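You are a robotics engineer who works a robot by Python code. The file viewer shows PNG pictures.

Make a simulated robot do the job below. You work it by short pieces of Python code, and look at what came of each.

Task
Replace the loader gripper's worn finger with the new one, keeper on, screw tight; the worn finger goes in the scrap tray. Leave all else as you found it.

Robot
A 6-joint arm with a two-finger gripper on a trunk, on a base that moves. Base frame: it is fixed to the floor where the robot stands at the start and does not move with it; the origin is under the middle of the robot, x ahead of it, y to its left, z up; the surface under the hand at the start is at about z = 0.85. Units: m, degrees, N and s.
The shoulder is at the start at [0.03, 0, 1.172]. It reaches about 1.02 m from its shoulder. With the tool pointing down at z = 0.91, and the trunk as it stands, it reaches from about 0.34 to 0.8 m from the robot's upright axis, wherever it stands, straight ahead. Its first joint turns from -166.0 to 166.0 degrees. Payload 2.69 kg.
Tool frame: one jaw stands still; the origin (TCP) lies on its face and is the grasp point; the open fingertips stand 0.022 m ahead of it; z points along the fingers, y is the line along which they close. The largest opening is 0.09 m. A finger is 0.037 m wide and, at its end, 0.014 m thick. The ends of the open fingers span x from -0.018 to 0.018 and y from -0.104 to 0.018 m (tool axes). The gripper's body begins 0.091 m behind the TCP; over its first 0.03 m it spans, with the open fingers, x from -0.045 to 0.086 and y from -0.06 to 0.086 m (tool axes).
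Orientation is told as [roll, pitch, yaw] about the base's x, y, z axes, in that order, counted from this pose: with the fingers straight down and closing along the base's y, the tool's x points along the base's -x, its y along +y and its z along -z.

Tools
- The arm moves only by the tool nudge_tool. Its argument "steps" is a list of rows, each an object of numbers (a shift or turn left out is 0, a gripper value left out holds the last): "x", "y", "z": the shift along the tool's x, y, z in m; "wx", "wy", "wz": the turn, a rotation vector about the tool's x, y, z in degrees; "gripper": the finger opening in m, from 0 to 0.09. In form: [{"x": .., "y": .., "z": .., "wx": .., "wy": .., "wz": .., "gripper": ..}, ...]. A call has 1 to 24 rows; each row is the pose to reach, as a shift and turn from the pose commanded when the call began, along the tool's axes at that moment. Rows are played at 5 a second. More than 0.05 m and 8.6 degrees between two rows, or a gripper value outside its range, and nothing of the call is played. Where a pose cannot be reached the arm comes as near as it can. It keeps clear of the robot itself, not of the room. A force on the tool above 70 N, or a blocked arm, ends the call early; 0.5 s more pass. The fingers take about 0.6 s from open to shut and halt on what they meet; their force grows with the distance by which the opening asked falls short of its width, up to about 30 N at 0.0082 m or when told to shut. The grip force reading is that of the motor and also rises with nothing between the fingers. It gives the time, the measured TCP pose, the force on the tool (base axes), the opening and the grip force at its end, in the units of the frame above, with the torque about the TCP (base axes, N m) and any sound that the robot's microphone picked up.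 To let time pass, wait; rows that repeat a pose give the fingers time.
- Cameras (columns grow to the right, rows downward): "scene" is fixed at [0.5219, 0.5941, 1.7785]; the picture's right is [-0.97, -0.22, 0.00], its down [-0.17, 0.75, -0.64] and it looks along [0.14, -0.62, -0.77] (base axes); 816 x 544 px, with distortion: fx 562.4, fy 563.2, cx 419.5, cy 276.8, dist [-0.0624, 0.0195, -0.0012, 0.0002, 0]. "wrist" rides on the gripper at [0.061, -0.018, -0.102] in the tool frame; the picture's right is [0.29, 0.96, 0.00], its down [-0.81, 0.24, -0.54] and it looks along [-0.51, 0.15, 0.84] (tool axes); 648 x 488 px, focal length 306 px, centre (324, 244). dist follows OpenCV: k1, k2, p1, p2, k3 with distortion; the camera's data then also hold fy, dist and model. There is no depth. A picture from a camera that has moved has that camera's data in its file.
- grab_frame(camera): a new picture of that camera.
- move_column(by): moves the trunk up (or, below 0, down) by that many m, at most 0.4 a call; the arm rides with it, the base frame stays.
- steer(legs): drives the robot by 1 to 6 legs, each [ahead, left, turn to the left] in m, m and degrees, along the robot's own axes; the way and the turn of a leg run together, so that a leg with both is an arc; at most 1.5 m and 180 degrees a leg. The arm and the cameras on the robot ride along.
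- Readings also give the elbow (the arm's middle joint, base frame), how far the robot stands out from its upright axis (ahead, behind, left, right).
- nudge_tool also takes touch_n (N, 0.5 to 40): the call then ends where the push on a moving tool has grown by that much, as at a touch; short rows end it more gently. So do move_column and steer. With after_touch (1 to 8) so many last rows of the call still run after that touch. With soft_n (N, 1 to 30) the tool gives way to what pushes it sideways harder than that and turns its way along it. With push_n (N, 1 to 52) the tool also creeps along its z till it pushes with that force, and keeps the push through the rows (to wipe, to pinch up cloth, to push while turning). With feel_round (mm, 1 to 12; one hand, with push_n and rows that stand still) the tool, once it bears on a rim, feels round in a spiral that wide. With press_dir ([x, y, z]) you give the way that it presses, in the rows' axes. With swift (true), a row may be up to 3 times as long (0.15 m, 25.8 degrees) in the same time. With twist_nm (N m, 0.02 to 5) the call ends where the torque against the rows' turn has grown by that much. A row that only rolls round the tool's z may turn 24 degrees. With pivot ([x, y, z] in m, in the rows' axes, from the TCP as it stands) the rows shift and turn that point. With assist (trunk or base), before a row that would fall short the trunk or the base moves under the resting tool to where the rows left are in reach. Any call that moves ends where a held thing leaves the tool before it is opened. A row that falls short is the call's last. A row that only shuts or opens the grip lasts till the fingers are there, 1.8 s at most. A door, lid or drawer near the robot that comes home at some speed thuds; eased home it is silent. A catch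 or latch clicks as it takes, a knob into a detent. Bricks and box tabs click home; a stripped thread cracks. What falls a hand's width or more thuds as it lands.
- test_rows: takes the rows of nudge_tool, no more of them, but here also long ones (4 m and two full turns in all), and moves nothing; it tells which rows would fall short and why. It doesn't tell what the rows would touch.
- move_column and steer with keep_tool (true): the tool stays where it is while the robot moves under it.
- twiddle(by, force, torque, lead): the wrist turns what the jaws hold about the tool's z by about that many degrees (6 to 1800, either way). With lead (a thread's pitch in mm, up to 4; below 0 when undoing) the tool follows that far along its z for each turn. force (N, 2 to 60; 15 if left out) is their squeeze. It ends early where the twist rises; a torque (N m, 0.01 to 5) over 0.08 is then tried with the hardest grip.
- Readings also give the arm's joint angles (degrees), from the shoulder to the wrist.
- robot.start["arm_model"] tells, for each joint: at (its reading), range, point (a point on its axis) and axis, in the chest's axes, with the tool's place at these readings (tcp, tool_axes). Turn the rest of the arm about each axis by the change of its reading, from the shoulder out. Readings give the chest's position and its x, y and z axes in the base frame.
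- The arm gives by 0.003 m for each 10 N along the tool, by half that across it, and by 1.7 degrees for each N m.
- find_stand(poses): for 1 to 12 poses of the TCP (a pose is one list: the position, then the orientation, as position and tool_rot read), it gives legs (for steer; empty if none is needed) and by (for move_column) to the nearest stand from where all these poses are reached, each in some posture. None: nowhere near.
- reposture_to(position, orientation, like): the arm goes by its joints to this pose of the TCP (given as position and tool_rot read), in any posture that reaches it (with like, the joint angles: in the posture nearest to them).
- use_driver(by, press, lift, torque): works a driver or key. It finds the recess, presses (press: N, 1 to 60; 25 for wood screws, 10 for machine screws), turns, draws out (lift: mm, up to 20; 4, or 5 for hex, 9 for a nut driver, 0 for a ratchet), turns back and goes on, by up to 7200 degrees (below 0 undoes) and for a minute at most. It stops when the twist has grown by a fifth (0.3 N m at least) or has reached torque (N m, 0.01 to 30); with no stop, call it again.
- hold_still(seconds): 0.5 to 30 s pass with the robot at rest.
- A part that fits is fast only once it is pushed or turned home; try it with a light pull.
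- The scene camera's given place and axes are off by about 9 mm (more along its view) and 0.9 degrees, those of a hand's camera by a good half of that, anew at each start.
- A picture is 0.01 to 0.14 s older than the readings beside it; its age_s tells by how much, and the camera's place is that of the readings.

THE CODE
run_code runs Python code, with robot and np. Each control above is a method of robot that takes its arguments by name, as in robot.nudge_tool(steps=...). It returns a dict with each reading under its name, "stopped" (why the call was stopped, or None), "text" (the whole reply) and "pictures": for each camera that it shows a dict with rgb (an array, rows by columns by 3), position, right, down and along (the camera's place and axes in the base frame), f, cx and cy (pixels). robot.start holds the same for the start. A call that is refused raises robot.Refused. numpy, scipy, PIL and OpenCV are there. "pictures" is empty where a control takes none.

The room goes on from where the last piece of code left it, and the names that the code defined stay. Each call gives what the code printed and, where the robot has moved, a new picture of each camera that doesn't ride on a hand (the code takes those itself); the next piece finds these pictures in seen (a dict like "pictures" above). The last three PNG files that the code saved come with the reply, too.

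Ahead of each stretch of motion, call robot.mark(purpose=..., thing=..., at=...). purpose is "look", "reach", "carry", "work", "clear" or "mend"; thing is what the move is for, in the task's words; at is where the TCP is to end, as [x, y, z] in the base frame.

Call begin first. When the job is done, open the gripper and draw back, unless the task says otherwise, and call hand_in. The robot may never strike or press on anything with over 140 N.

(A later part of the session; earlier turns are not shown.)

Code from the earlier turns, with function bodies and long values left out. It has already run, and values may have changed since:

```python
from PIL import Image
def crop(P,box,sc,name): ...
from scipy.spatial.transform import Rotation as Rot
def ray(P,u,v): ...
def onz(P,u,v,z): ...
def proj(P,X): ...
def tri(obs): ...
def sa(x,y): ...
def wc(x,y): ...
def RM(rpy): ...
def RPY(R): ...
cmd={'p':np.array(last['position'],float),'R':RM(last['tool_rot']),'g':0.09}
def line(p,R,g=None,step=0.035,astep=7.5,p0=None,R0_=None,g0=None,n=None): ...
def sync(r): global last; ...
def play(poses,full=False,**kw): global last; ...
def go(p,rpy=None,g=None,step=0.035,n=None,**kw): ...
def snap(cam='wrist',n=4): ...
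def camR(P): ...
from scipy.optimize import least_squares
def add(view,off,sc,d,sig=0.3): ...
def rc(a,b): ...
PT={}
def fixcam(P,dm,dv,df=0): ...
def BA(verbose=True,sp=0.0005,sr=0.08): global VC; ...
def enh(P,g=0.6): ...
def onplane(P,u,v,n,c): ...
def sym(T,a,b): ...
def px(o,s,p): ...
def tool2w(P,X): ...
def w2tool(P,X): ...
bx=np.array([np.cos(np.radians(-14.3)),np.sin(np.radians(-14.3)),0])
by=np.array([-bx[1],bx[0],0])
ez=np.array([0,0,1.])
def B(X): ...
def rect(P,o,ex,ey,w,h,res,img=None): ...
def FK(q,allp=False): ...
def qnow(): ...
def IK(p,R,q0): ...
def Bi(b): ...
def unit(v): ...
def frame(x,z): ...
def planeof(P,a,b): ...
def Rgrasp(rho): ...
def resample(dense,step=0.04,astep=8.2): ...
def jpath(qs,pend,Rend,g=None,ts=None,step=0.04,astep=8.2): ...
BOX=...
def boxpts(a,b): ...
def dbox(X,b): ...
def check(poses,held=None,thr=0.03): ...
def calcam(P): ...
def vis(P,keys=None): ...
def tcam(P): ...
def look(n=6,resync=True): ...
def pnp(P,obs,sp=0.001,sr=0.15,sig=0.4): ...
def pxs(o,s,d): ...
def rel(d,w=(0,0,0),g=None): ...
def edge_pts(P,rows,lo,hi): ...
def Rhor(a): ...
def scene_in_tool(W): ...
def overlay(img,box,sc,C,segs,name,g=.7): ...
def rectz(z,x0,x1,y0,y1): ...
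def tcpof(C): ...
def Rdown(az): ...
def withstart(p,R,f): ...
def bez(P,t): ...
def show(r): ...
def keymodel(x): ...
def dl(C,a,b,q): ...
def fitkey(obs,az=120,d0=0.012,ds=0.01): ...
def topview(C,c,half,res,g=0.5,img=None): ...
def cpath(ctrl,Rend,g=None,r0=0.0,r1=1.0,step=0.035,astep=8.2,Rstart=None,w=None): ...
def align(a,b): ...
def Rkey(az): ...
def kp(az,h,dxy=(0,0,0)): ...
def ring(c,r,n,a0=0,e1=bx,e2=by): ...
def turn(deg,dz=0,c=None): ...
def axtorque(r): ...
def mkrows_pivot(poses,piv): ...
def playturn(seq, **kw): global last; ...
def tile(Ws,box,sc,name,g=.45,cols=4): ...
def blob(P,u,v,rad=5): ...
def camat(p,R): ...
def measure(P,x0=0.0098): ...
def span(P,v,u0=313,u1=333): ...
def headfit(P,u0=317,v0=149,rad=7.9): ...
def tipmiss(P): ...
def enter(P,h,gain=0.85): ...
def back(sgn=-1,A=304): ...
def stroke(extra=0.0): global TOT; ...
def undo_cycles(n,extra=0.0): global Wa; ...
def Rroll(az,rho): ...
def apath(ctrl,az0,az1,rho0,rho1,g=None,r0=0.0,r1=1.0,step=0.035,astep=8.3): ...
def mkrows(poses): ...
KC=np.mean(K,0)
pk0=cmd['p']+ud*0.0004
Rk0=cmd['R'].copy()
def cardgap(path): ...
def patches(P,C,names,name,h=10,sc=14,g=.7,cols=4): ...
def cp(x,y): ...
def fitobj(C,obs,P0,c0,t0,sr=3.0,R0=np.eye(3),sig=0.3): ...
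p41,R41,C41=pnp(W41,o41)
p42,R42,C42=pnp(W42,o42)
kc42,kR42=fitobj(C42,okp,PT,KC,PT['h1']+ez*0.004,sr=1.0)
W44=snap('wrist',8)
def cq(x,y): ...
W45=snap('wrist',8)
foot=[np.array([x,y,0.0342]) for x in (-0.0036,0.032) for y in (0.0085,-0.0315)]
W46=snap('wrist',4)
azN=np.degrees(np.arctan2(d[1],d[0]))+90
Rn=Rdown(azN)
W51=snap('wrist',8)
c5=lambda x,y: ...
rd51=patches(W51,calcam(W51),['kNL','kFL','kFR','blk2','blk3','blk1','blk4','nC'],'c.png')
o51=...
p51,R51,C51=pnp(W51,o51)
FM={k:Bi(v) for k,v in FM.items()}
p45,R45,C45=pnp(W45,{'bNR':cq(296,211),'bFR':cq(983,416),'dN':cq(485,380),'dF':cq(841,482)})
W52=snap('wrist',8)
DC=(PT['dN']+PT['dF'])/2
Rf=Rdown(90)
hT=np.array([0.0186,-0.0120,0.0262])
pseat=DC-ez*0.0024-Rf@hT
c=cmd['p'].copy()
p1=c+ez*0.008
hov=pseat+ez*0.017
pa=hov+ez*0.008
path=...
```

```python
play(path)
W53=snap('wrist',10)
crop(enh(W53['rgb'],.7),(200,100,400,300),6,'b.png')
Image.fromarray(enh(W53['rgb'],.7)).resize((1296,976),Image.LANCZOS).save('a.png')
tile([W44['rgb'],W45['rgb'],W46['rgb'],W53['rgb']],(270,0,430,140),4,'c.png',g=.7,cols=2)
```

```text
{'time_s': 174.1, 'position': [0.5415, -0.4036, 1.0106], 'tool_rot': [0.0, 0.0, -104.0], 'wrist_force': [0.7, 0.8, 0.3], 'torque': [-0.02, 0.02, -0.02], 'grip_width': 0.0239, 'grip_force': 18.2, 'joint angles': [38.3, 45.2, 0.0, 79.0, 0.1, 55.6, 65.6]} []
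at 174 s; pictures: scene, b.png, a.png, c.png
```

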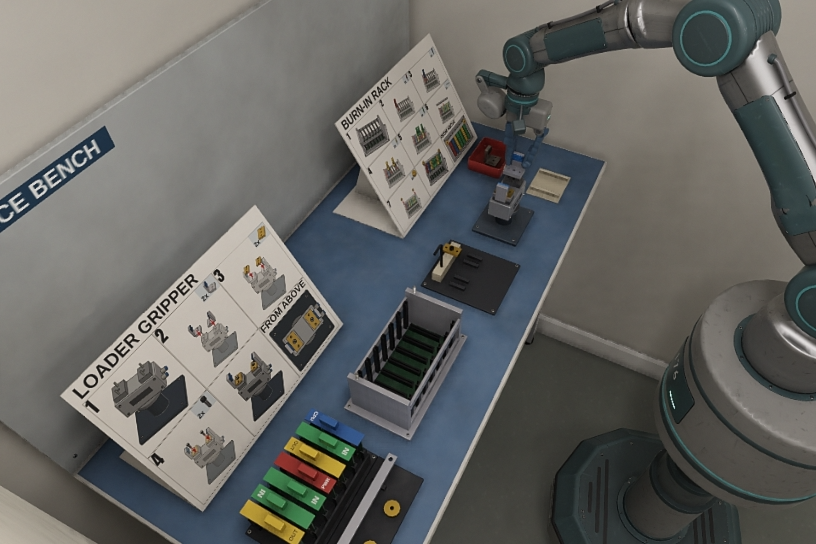

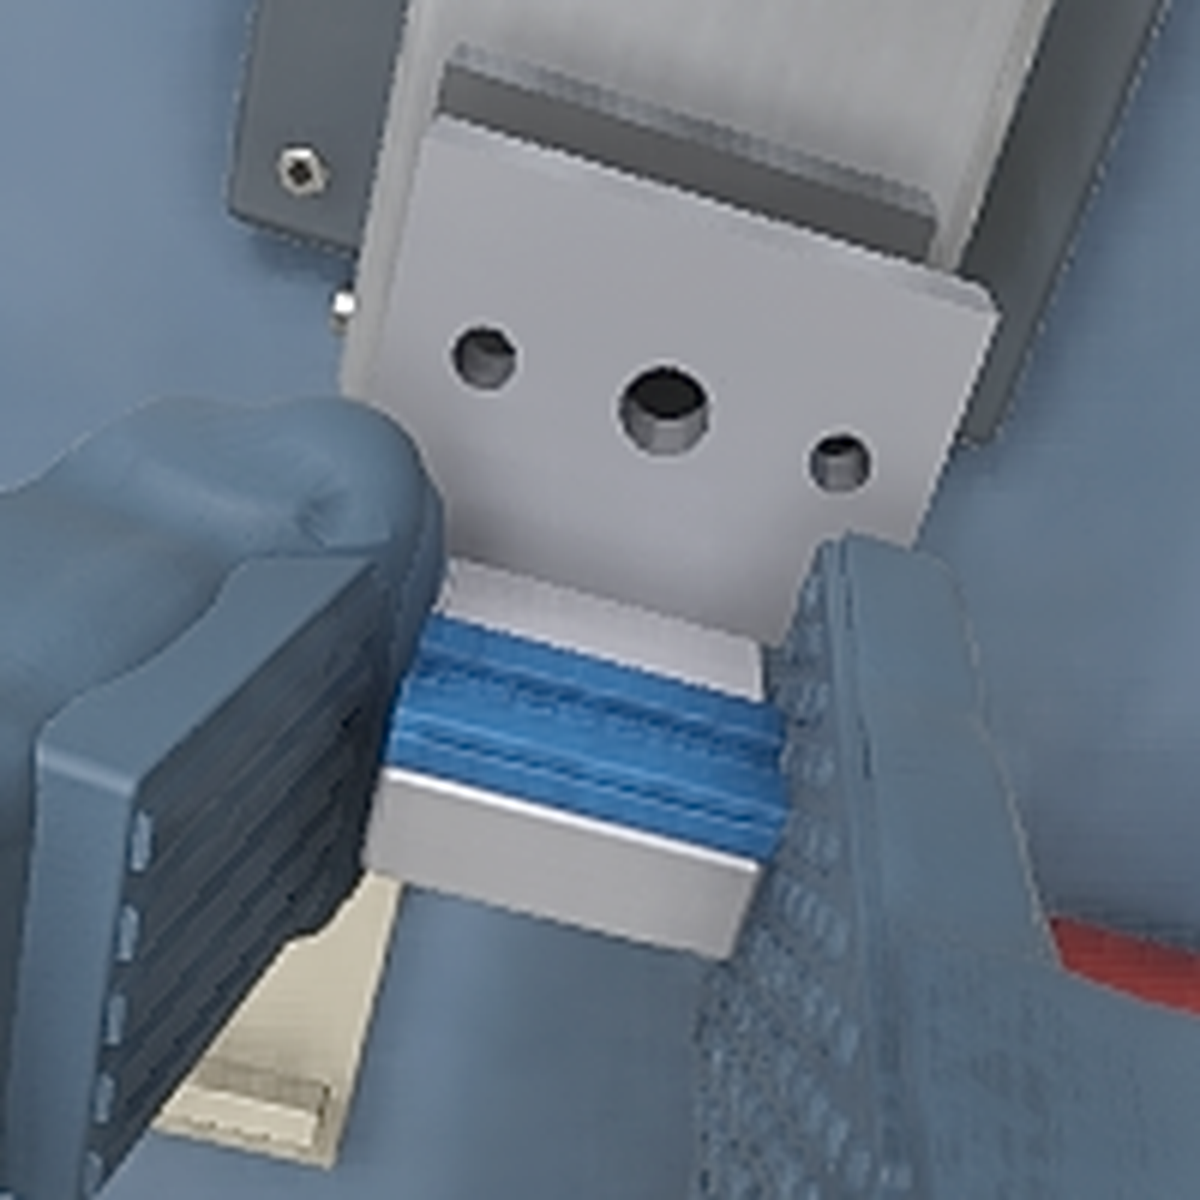

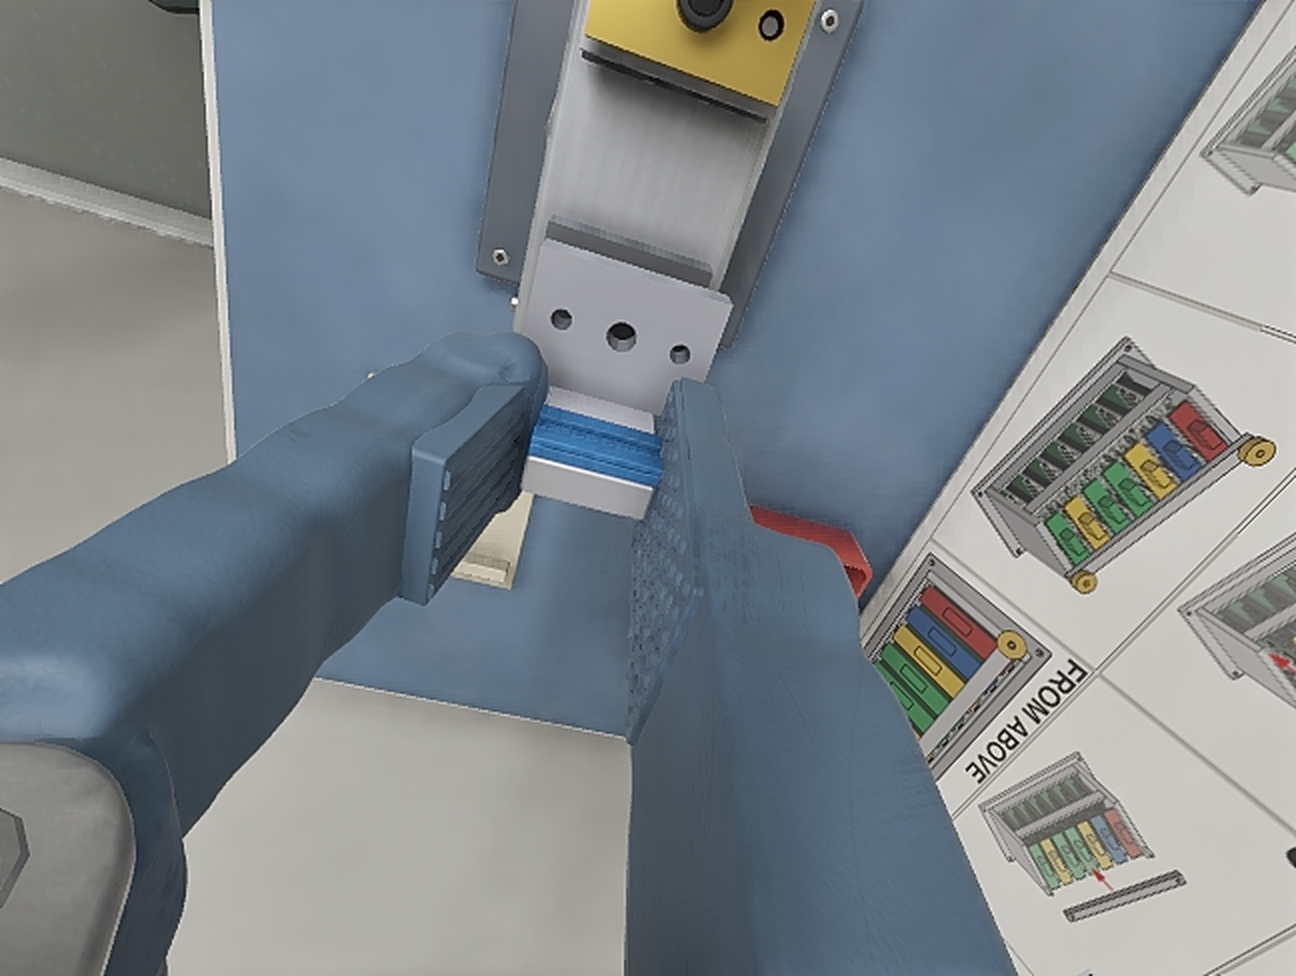

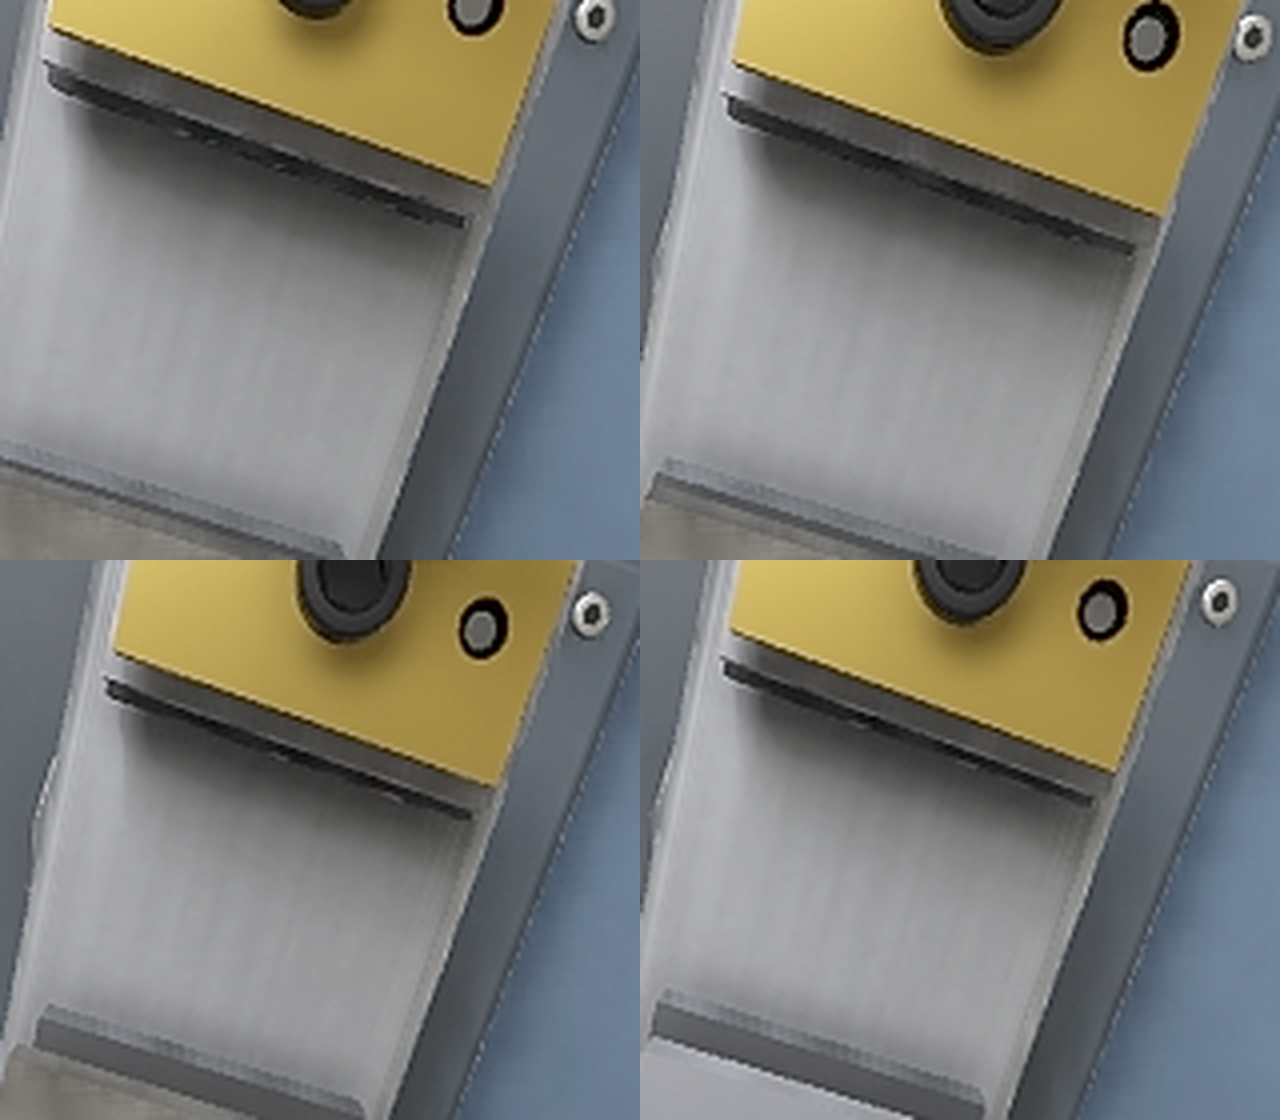

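```python
from scipy.ndimage import map_coordinates, gaussian_filter
def gray(P): return gaussian_filter(np.log(P['rgb'].astype(float)+12),(0.6,0.6,0))
def samp(G,C,X,duv=(0,0)):
    u=proj(C,X); return np.stack([map_coordinates(G[...,k],[u[1]+duv[1]-0.5,u[0]+duv[0]-0.5],order=1,mode='nearest') for k in range(3)],1)
def track(P,C,Cref,pts,verbose=True):
    G=gray(P);Gr=gray(Cref);out={}
    for k,half in pts.items():
        g=np.linspace(-half,half,21); X=PT[k]+np.array([a*bx+b*by for a in g for b in g])
        ok=np.all([(u[1]>1)&(u[0]>1) for u in (proj(C,X),proj(Cref,X))],0); X=X[ok]
        if len(X)<200: continue
        nz=lambda a:(a-a.mean(0))/np.linalg.norm(a-a.mean(0))
        a=nz(samp(Gr,Cref,X)); f=lambda d:(nz(samp(G,C,X,d))-a).ravel()
        d0=min([(i,j) for i in range(-6,7) for j in range(-6,7)],key=lambda d:np.sum(f(d)**2))
        s=least_squares(f,np.array(d0,float)+0.01,diff_step=None); ncc=1-s.cost
        out[k]=tuple(proj(C,PT[k])+s.x)
        if verbose: print(k,s.x.round(2),round(ncc,3),end='; ')
    print(); return out
ct=lambda x,y,ox=0,oy=0:(270+(x-ox)/4,(y-oy)/4)
p45,R45,C45=pnp(W45,{'bNR':cq(296,211),'bFR':cq(983,416),'dN':cq(484,379),'dF':cq(840,481),'gkF':ct(1151,37,640),'bFL':ct(1252,38,640)})
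PT['gA']=onz(C45,*ct(733,65,640),0.9736);PT['gB']=onz(C45,*ct(1161,217,640),0.9736); print(B(PT['gA']),B(PT['gB']))
LM={'bNR':0.006,'bFL':0.005,'gkF':0.004,'gA':0.003,'gB':0.003}
o46=track(W46,calcam(W46),C45,LM); p46,R46,C46=pnp(W46,o46,sig=0.2)
PT['cA']=onz(C46,*cq(477,88),0.9616);PT['cB']=onz(C46,*cq(970,238),0.9616); print(B(PT['cA']),B(PT['cB']))
LM2=dict(LM,cA=0.002,cB=0.002,rest3=0.008)
PT['rest3']=onz(C46,*cq(358,1184),0.854); print(B(PT['rest3']))
o53=track(W53,calcam(W53),C46,LM2); p53,R53,C53=pnp(W53,o53,sig=0.2)
print('worn at W46'); f46=fitobj(C46,{'hN':cq(490,364),'hC':cq(668,416),'hF':cq(841,468),'c0':cq(429,144),'c1':cq(998,325)},FM,np.zeros(3),DC+ez*0.013,sr=0.4)
ofn={'hN':cq(484,358),'hC':cq(664,411),'hF':cq(839,463),'c0':cq(420,136),'c1':cq(1000,318)}
print('new at W53'); f53=fitobj(C53,ofn,FM,np.zeros(3),DC+ez*0.013,sr=0.4)
print('dowels',B(DC))
```

```text
pnp shift mm [-0.29  0.78  0.3 ] [-0.1  -0.15 -0.04] res px [-0.1  0.1  0.4  0.1 -0.5 -0.2  0.2 -0.1  0.   0.1  0.1  0.1] 
 tcp [ 0.5401 -0.4047  0.9969] [  -0.09    0.38 -104.51]
[ 0.5925 -0.1913  0.9736] [ 0.6301 -0.1912  0.9736]
bNR [-0.24  0.76] 0.972; bFL [-0.56  0.61] 0.858; gkF [-0.68  1.93] 0.994; gA [-0.87  1.56] 0.977; gB [-0.16  1.94] 0.975; 
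pnp shift mm [ 0.11  0.77 -0.61] [-0.07 -0.04 -0.02] res px [-0.2  0.   0.2  0.1  0.1 -0.1  0.2  0.3 -0.3 -0.2] 
 tcp [ 0.5396 -0.4039  1.011 ] [  -0.14    0.33 -104.47]
[ 0.5914 -0.226   0.9616] [ 0.6311 -0.2258  0.9616]
[ 0.6003 -0.4352  0.854 ]
bNR [-0.56 -0.07] 0.952; bFL [ 0.04 -0.52] 0.924; gkF [ 0.51 -1.39] 0.991; gA [-0.09 -1.09] 0.987; gB [ 0.94 -0.83] 0.974; cA [-0.59 -0.27] 0.991; cB [0.14 0.12] 0.978; rest3 [-0.62  0.59] 0.978; 
pnp shift mm [-0.29 -0.33 -1.11] [ 0.03 -0.11  0.03] res px [-0.1  0.1  0.1 -0.   0.2  0.2 -0.1 -0.2 -0.3  0.1  0.2  0.   0.1 -0.1
  0.   0. ] 
 tcp [ 0.5422 -0.405   1.011 ] [   0.13    0.02 -103.98]
worn at W46
obj at [ 0.6109 -0.2396  0.9833] rot(bench) deg [ 0.24 -0.14 -0.53] sd [0.06 0.13 0.43] [0.39 0.39 0.19] res [-0.2  0.1 -0.   0.3  0.1  0.3  0.3 -0.1 -0.2 -0.6]
new at W53
obj at [ 0.6132 -0.2395  0.9848] rot(bench) deg [ 0.31 -0.05 -0.07] sd [0.06 0.12 0.41] [0.39 0.39 0.19] res [-0.3  0.2 -0.   0.3  0.2  0.3  0.4 -0.3 -0.3 -0.5]
dowels [ 0.6114 -0.2402  0.972 ]
at 174 s; pictures: none, as the robot has not moved
```

```python
hTt=R53.T@(f53[0]-p53); print(hTt)
cmd['p']=p53.copy()
c=p53-bx*0.0018-by*0.0007
play([((p53+c)/2-ez*0.0015,Rf,None),(c-ez*0.0033,Rf,None)])
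def where():
    P=snap('wrist',8); o=track(P,calcam(P),C46,LM2); p,R,C=pnp(P,o,sig=0.2); h=p+R@hTt
    print('holes minus dowels mm',(B(h-DC)*1e3).round(2),'foot bottom',round(h[2]-0.008,4)); return P,p,R,C,h
W54,p54,R54,C54,h=where()
crop(enh(W54['rgb'],.7),(200,100,400,300),6,'b.png')
```

```text
[ 0.0191 -0.0122  0.0262]
{'time_s': 174.9, 'position': [0.5409, -0.4057, 1.0076], 'tool_rot': [0.0, 0.0, -104.0], 'wrist_force': [0.5, -0.5, -1.0], 'torque': [0.03, -0.02, 0.02], 'grip_width': 0.0239, 'grip_force': 17.7, 'joint angles': [38.4, 45.3, 0.0, 79.3, 0.1, 55.2, 65.5]} []
bNR [0.77 0.06] 0.977; bFL [ 1.64 -0.28] 0.967; gkF [ 3.23 -1.11] 0.992; gA [ 2.59 -0.72] 0.987; gB [ 2.97 -0.78] 0.978; cA [1.54 0.12] 0.973; cB [ 2.23 -0.13] 0.99; rest3 [0.38 0.63] 0.988; 
pnp shift mm [-1.09 -0.36 -0.88] [ 0.05 -0.07  0.01] res px [-0.   0.1 -0.  -0.1 -0.1  0.1 -0.2 -0.2  0.   0.2  0.2 -0.2 -0.   0.2
  0.1  0. ] 
 tcp [ 0.5408 -0.4052  1.0082] [   0.11    0.   -103.98]
holes minus dowels mm [0.54 0.14 9.98] foot bottom 0.974
at 175 s; pictures: scene, b.png
```

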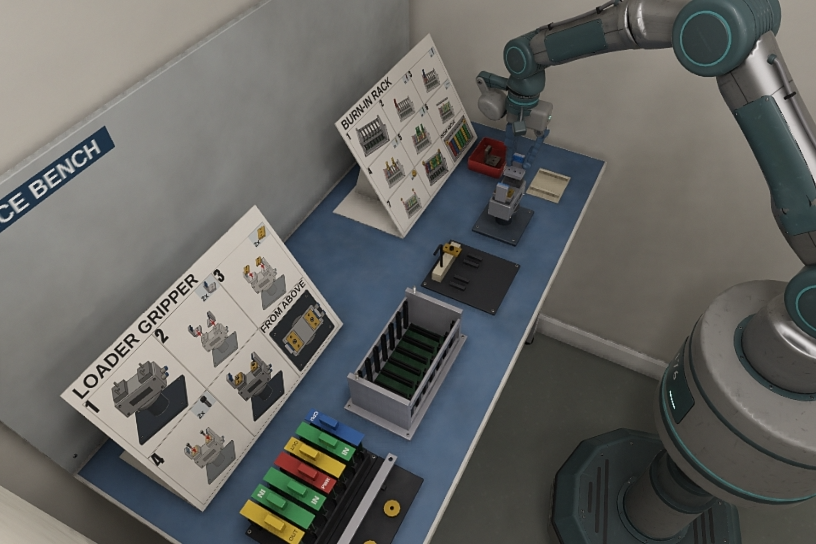

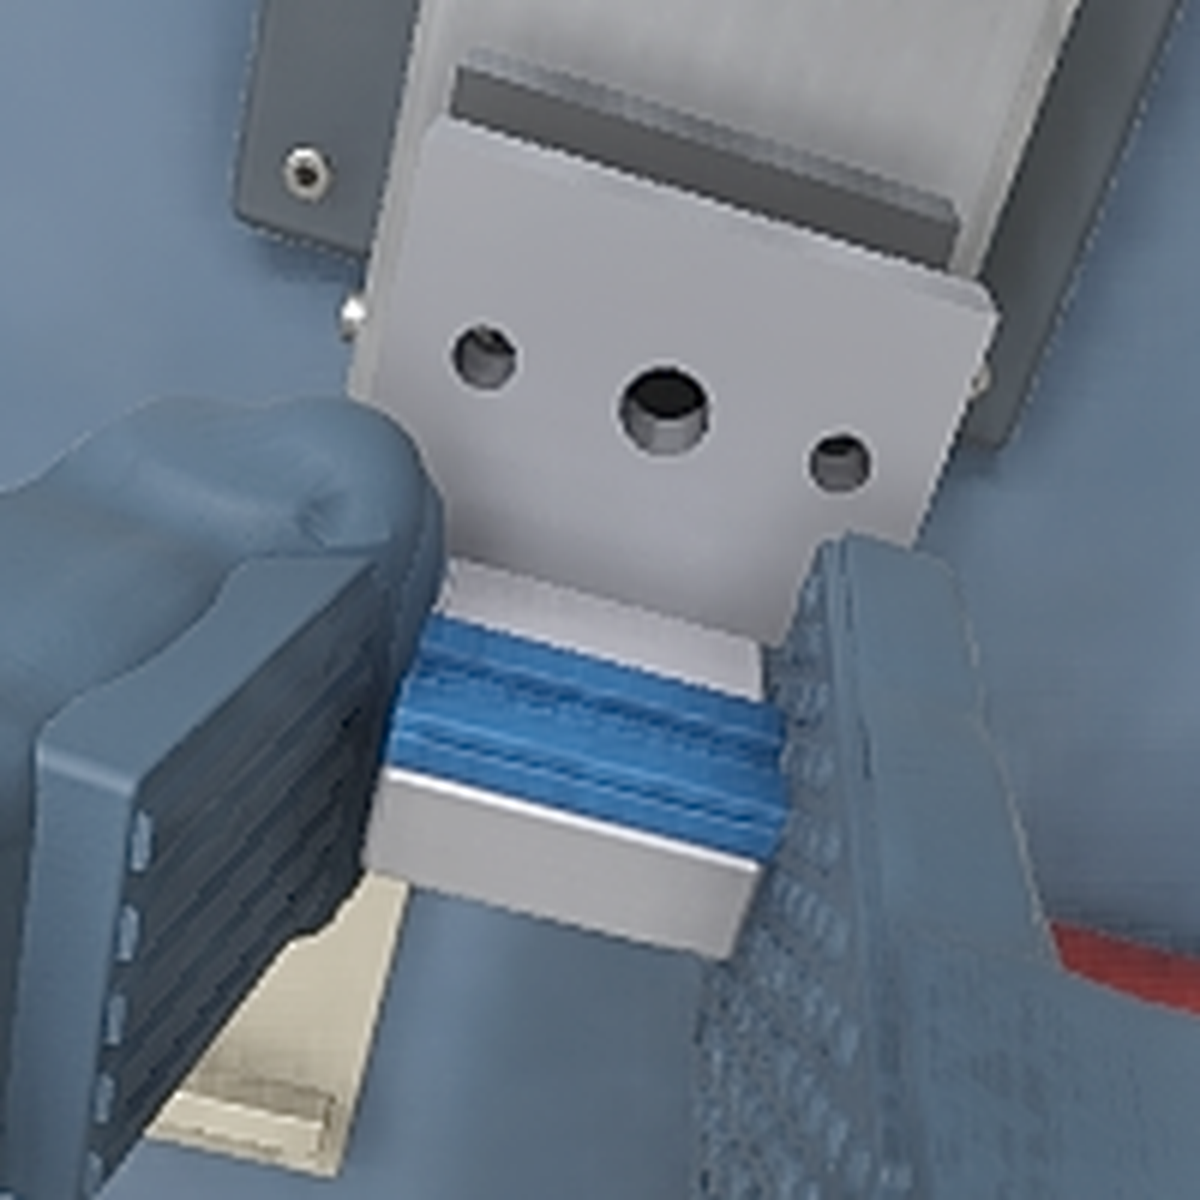

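```python
c=cmd['p']-bx*0.00055-by*0.0001
r=play([(c-ez*h,Rf,None) for h in (0.0007,0.0015,0.0025,0.0036,0.005,0.007,0.009,0.011,0.0123,0.0134)],touch_n=4)
W55,p55,R55,C55,h=where()
crop(enh(W55['rgb'],.7),(200,100,400,300),6,'b.png')
```

```text
{'time_s': 177.2, 'position': [0.539, -0.4042, 0.9943], 'tool_rot': [0.0, 0.1, -104.0], 'wrist_force': [0.5, 1.8, 0.9], 'torque': [0.07, -0.03, -0.01], 'grip_width': 0.0239, 'grip_force': 17.5, 'joint angles': [38.5, 46.2, 0.0, 79.8, 0.2, 53.8, 65.4]} []
bNR [-2.08  0.84] 0.964; bFL [-2.21  1.11] 0.697; gkF [-3.62  1.86] 0.988; gA [-3.37  2.32] 0.978; gB [-4.19  1.52] 0.951; cA [-1.28 -3.68] 0.889; cB [-3.08 -1.35] 0.914; rest3 [-1.58  0.77] 0.991; 
pnp shift mm [ 0.73 -0.4   1.98] [ 0.24 -0.09  0.18] res px [ 0.9 -0.8 -0.7  0.8 -0.7 -0.4  1.1 -1.4  0.  -0.9 -0.6  3.1  0.1  0.7
  0.  -1.2] 
 tcp [ 0.5398 -0.4058  0.9972] [  -0.04    0.33 -103.85]
holes minus dowels mm [-0.44 -0.58 -0.82] foot bottom 0.9632
at 177 s; pictures: scene, b.png
```

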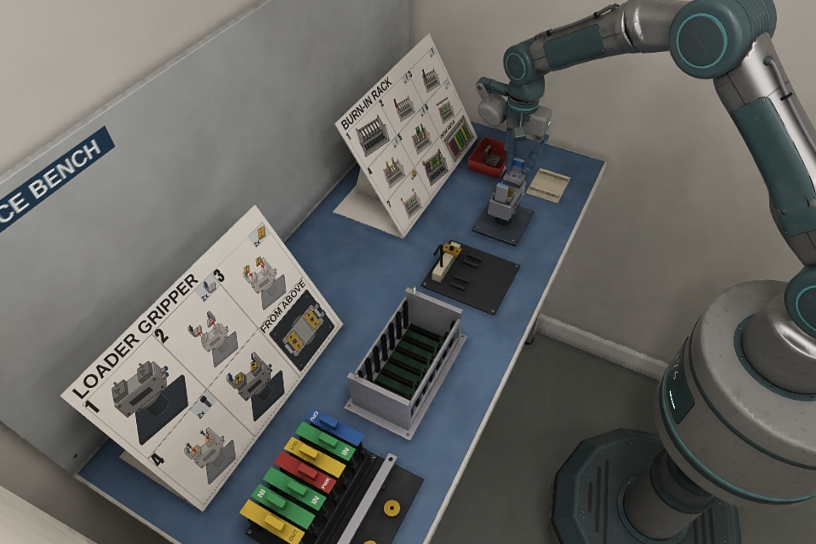

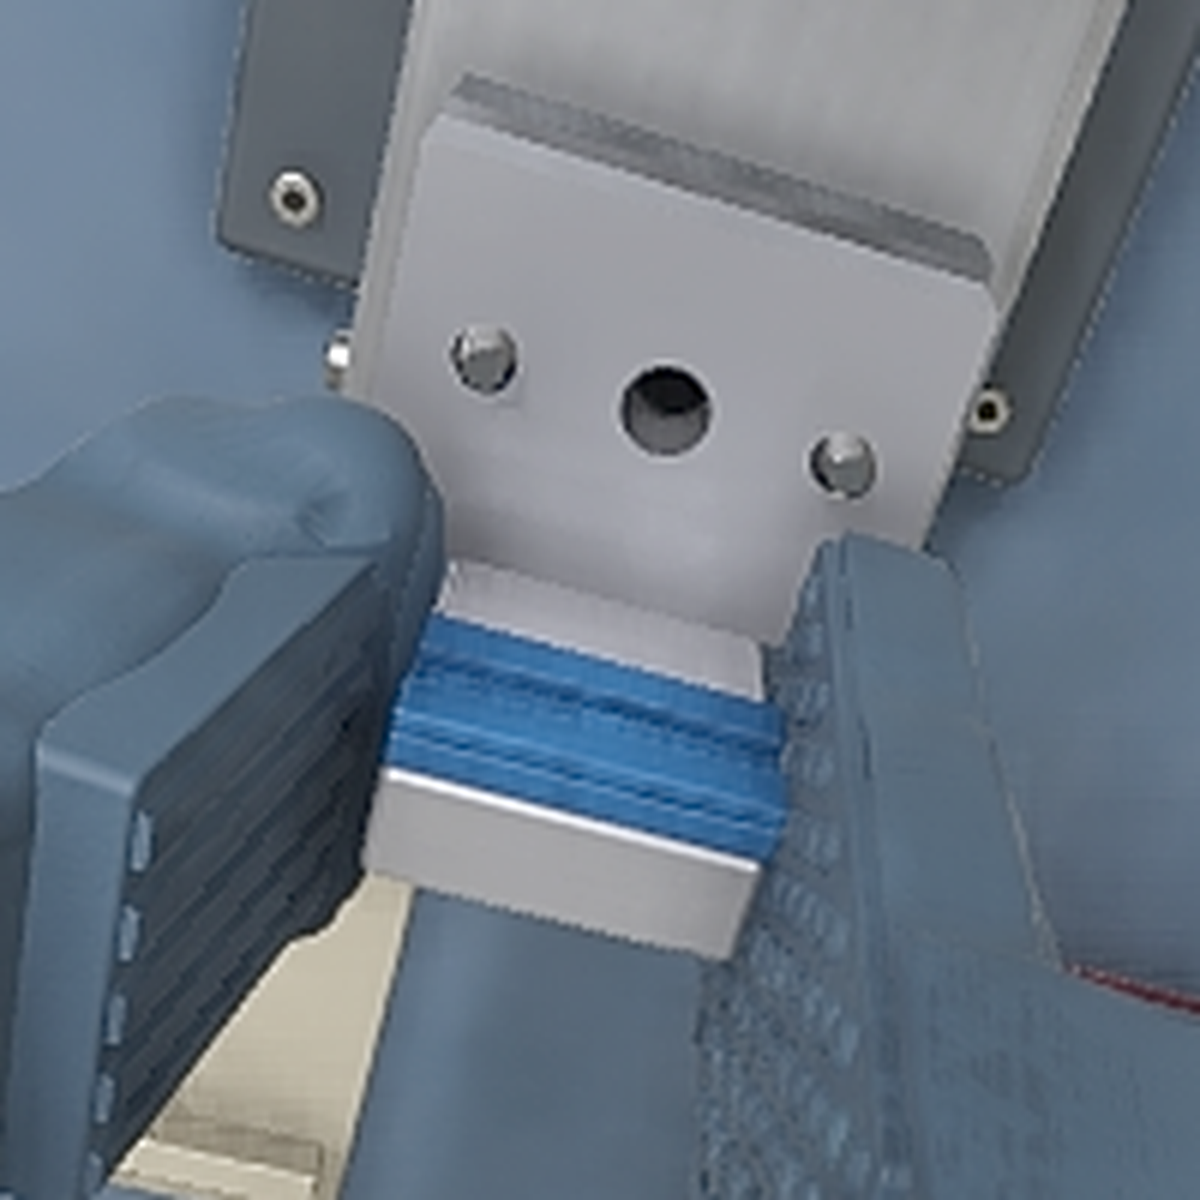

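```python
LM3={k:v for k,v in LM2.items() if k not in('cA','cB','bFL')}; LM3['bFR']=0.004
def where(L=LM3,ref=None):
    P=snap('wrist',8); o=track(P,calcam(P),ref or C45,L); p,R,C=pnp(P,o,sig=0.2); h=p+R@hTt
    print('holes minus dowels mm',(B(h-DC)*1e3).round(2),'foot bottom',round(h[2]-0.008,4)); return P,p,R,C,h
c=cmd['p']+by*0.0003
r=play([(c-ez*h,Rf,None) for h in (0.0008,0.0016,0.0024)],touch_n=5)
W56,p56,R56,C56,h=where()
crop(enh(W56['rgb'],.7),(200,100,400,300),6,'b.png')
```

```text
{'time_s': 178.0, 'position': [0.5391, -0.4042, 0.9943], 'tool_rot': [0.0, 0.1, -104.0], 'wrist_force': [-0.4, 1.9, 6.0], 'torque': [0.09, 0.03, -0.01], 'grip_width': 0.0233, 'grip_force': 18.1, 'joint angles': [38.5, 46.4, 0.0, 79.6, 0.2, 54.0, 65.4]} []
bNR [-1.75  0.79] 0.98; gkF [-3.57  2.06] 0.997; gA [-3.25  2.06] 0.99; gB [-3.63  1.76] 0.976; rest3 [-1.18  0.52] 0.99; bFR [-1.56  0.5 ] 0.865; 
pnp shift mm [0.82 0.53 0.05] [ 0.01 -0.11 -0.01] res px [ 0.1 -0.  -0.1 -0.  -0.  -0.   0.2  0.   0.  -0.1 -0.1  0.1] 
 tcp [ 0.5399 -0.4054  0.9955] [  -0.02    0.13 -104.04]
holes minus dowels mm [-0.36 -0.15 -2.6 ] foot bottom 0.9614
at 178 s; pictures: scene, b.png
```

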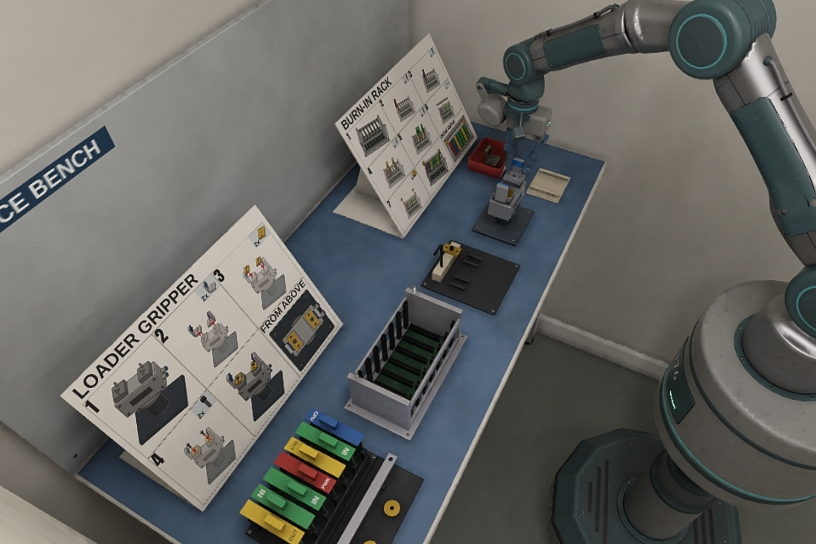

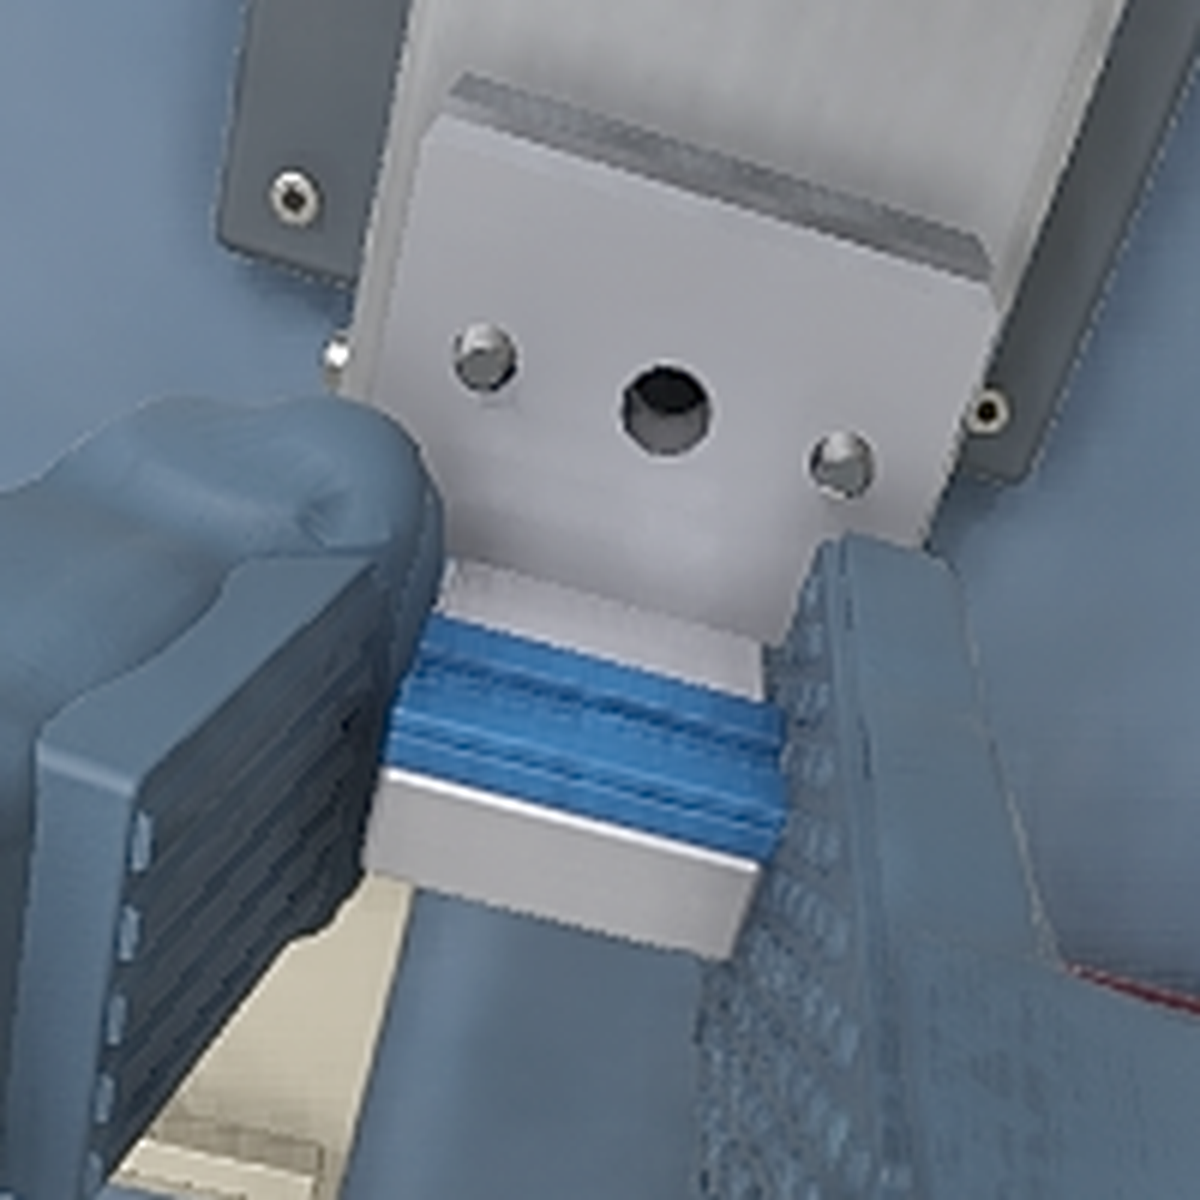

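```python
cmd['p']=p56-ez*0.0019
c=p56.copy()
robot.mark(purpose='clear',thing='new finger',at=[float(v) for v in c+ez*0.034+bx*0.003])
kT0=R42.T@(kc42-p42); print('keeper centre in tool',kT0, Rk0.T@(KC-pk0))
kT0=Rk0.T@(KC-pk0)
pg=PT['h1']+ez*0.004-Rk0@kT0
pre=pg+bx*0.004+ez*0.002
p1=c+ez*0.034+bx*0.003; pa=pre+ez*0.022+bx*0.001
rel_=[(c,Rf,0.034),(c+bx*0.0025+ez*0.003,Rf,0.036),(c+bx*0.003+ez*0.015,Rf,0.04),(p1,Rf,0.044)]
path=withstart(p1,Rf,lambda:cpath([p1,p1+ez*0.03,p1+ez*0.06+bx*0.02+by*0.02,pa+ez*0.17-by*0.035,pa+ez*0.08,pa],Rk0,g=0.049,r0=0.2,r1=0.85,step=0.036))+[(pre+ez*0.009,Rk0,0.049),(pre+ez*0.003,Rk0,0.049),(pre,Rk0,0.049)]
check(path[1:],thr=0.03); print(len(rel_+path))
play(rel_[:1]); W57=snap('wrist',6); crop(enh(W57['rgb'],.7),(200,100,400,300),6,'a.png')
robot.mark(purpose='reach',thing='keeper with its screw',at=[float(v) for v in pg])
play(rel_[1:]+path)
W58=snap('wrist',8)
crop(enh(W58['rgb'],.7),(200,130,360,280),7.5,'b.png')
LK={'kFR':0.004,'bFL':0.005,'bFR':0.005,'blk1':0.002,'blk4':0.003}
p58,R58,C58=pnp(W58,track(W58,calcam(W58),C41,LK),sig=0.25)
print(B(p58-cmd['p'])*1e3)
```

```text
keeper centre in tool [-0.0002 -0.0189  0.0133] [ 0.     -0.0187  0.0135]
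12 rows; end q [19. 52. 86.  2. 31. 84.] {('fix', 'block'): (0.013, 11), ('fix', 'key'): (0.027, 9), ('mov', 'key'): (0.028, 8), ('fix', 'kit'): (0.022, 11), ('fix', 'bench'): (0.03, 11)}
17
{'time_s': 178.8, 'position': [0.5389, -0.4045, 0.9938], 'tool_rot': [-0.1, 0.1, -104.1], 'wrist_force': [-0.2, -1.0, 0.7], 'torque': [-0.01, 0.01, 0.0], 'grip_width': 0.0343, 'grip_force': 0.0, 'joint angles': [38.5, 46.3, 0.0, 79.7, 0.2, 54.0, 65.4]} []
{'time_s': 182.3, 'position': [0.657, -0.2183, 0.8998], 'tool_rot': [9.9, 0.1, -104.6], 'wrist_force': [0.1, 0.7, 0.3], 'torque': [0.0, 0.01, 0.03], 'grip_width': 0.0484, 'grip_force': 0.0, 'joint angles': [19.6, 51.5, 0.0, 87.5, 1.9, 30.8, 83.4]} []
kFR [ 0.98 -0.72] 0.938; bFL [ 1.36 -1.29] 0.987; bFR [ 1.02 -1.42] 0.881; blk1 [ 1.32 -1.25] 0.967; blk4 [ 1.92 -1.  ] 0.984; 
pnp shift mm [-0.73  0.23  1.03] [-0.    0.01  0.03] res px [ 0.1 -0.2 -0.   0.   0.   0.   0.   0.2 -0.2 -0.1] 
 tcp [ 0.6564 -0.2195  0.9   ] [   9.87    0.11 -104.35]
[-1.4872 -0.1238 -1.465 ]
at 182 s; pictures: scene, a.png, b.png
```

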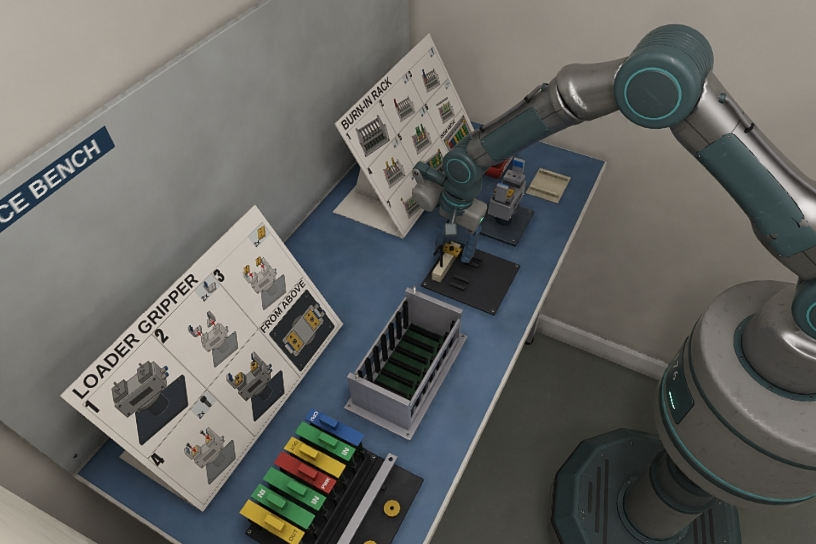

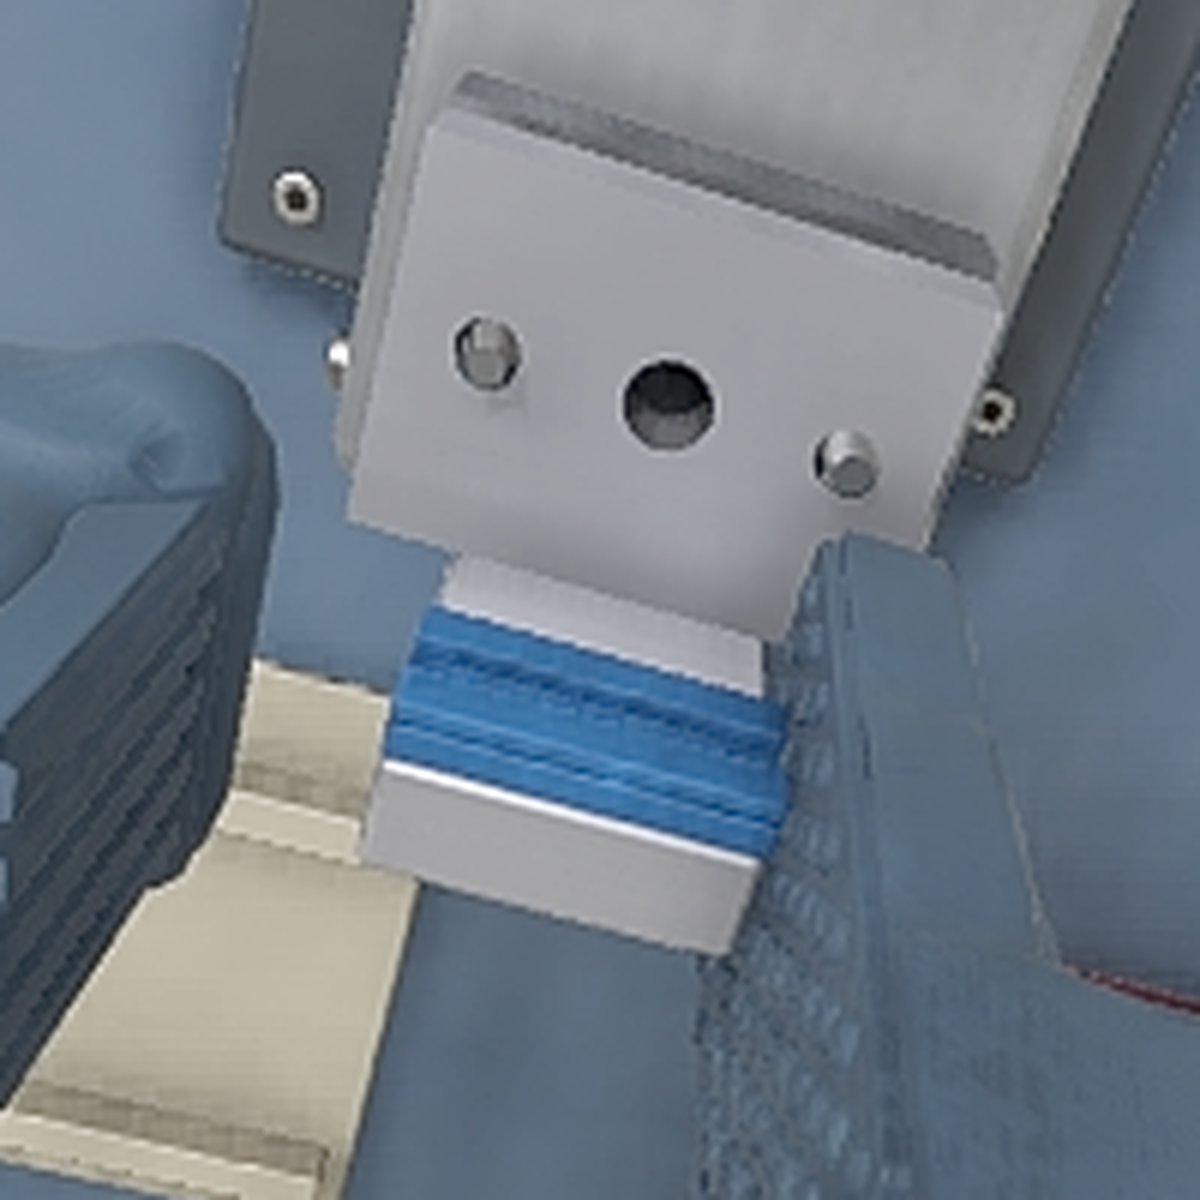

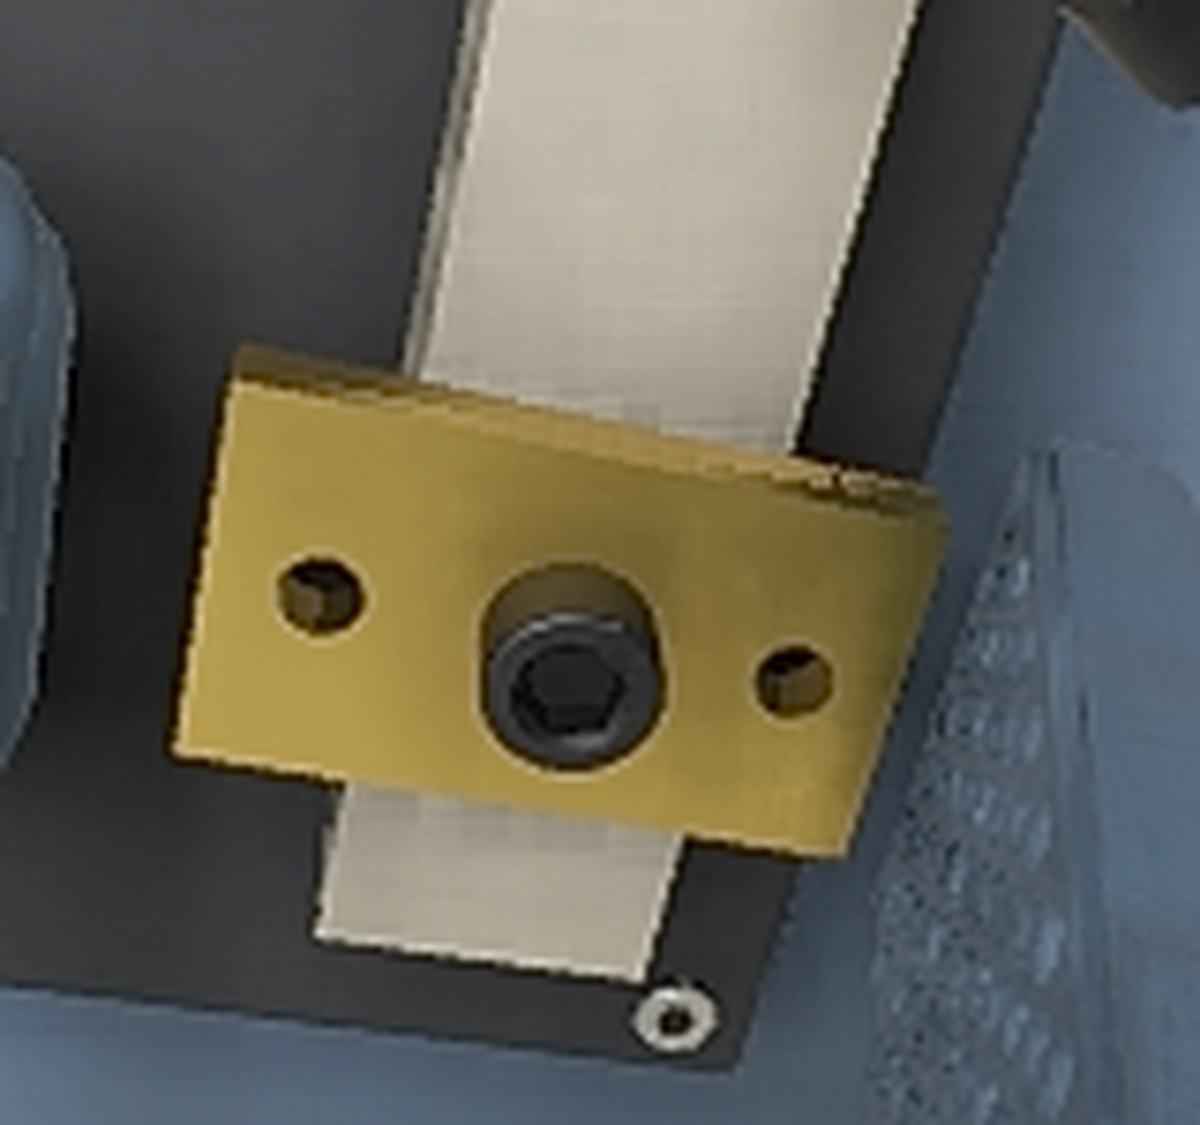

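```python
o58={'KN':cp(321,596),'KF':cp(794,682),'K0':cp(230,380),'K1':cp(950,528),'K2':cp(844,856),'K3':cp(173,753)}
Xs={k:onz(C58,*u,0.8828) for k,u in o58.items()}; kc58=np.mean(list(Xs.values()),0)
print({k:B(v).round(4) for k,v in Xs.items()}); print(B(kc58),R58.T@(kc58-p58))
fitobj(C58,o58,PT,KC,PT['h1']+ez*0.004,sr=0.2)
d=kc58-R58@np.array([0,-0.0189,0.0132])-p58; print(B(d)*1e3)
cmd['p']=p58.copy(); c=p58+d-bx*0.0003
play([(p58+d*0.6,Rk0,0.044),(c,Rk0,0.040),(c,Rk0,0.0355)])
W59=snap('wrist',8)
crop(enh(W59['rgb'],.7),(200,130,360,280),7.5,'b.png')
```

```text
{'KN': array([ 0.6582, -0.0504,  0.8828]), 'KF': array([ 0.6845, -0.0505,  0.8828]), 'K0': array([ 0.6522, -0.0393,  0.8828]), 'K1': array([ 0.6905, -0.0394,  0.8828]), 'K2': array([ 0.6905, -0.0615,  0.8828]), 'K3': array([ 0.652 , -0.0616,  0.8828])}
[ 0.6713 -0.0504  0.8828] [ 0.0001 -0.0217  0.0137]
obj at [ 0.6711 -0.0499  0.8838] rot(bench) deg [ 0.17 -0.06 -0.17] sd [0.05 0.16 0.3 ] [0.19 0.18 0.13] res [-0.2  0.1 -0.3  0.1  0.3 -0.2 -0.2 -0.6  0.1  0.3  0.2  0.4]
[-2.6307  0.1024 -0.9337]
{'time_s': 183.2, 'position': [0.6535, -0.217, 0.899], 'tool_rot': [9.8, 0.2, -104.6], 'wrist_force': [-0.2, 0.1, 1.3], 'torque': [0.01, -0.04, 0.01], 'grip_width': 0.0374, 'grip_force': 6.5, 'joint angles': [19.6, 51.3, 0.0, 88.0, 2.0, 30.6, 83.2]} []
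at 183 s; pictures: scene, b.png
```

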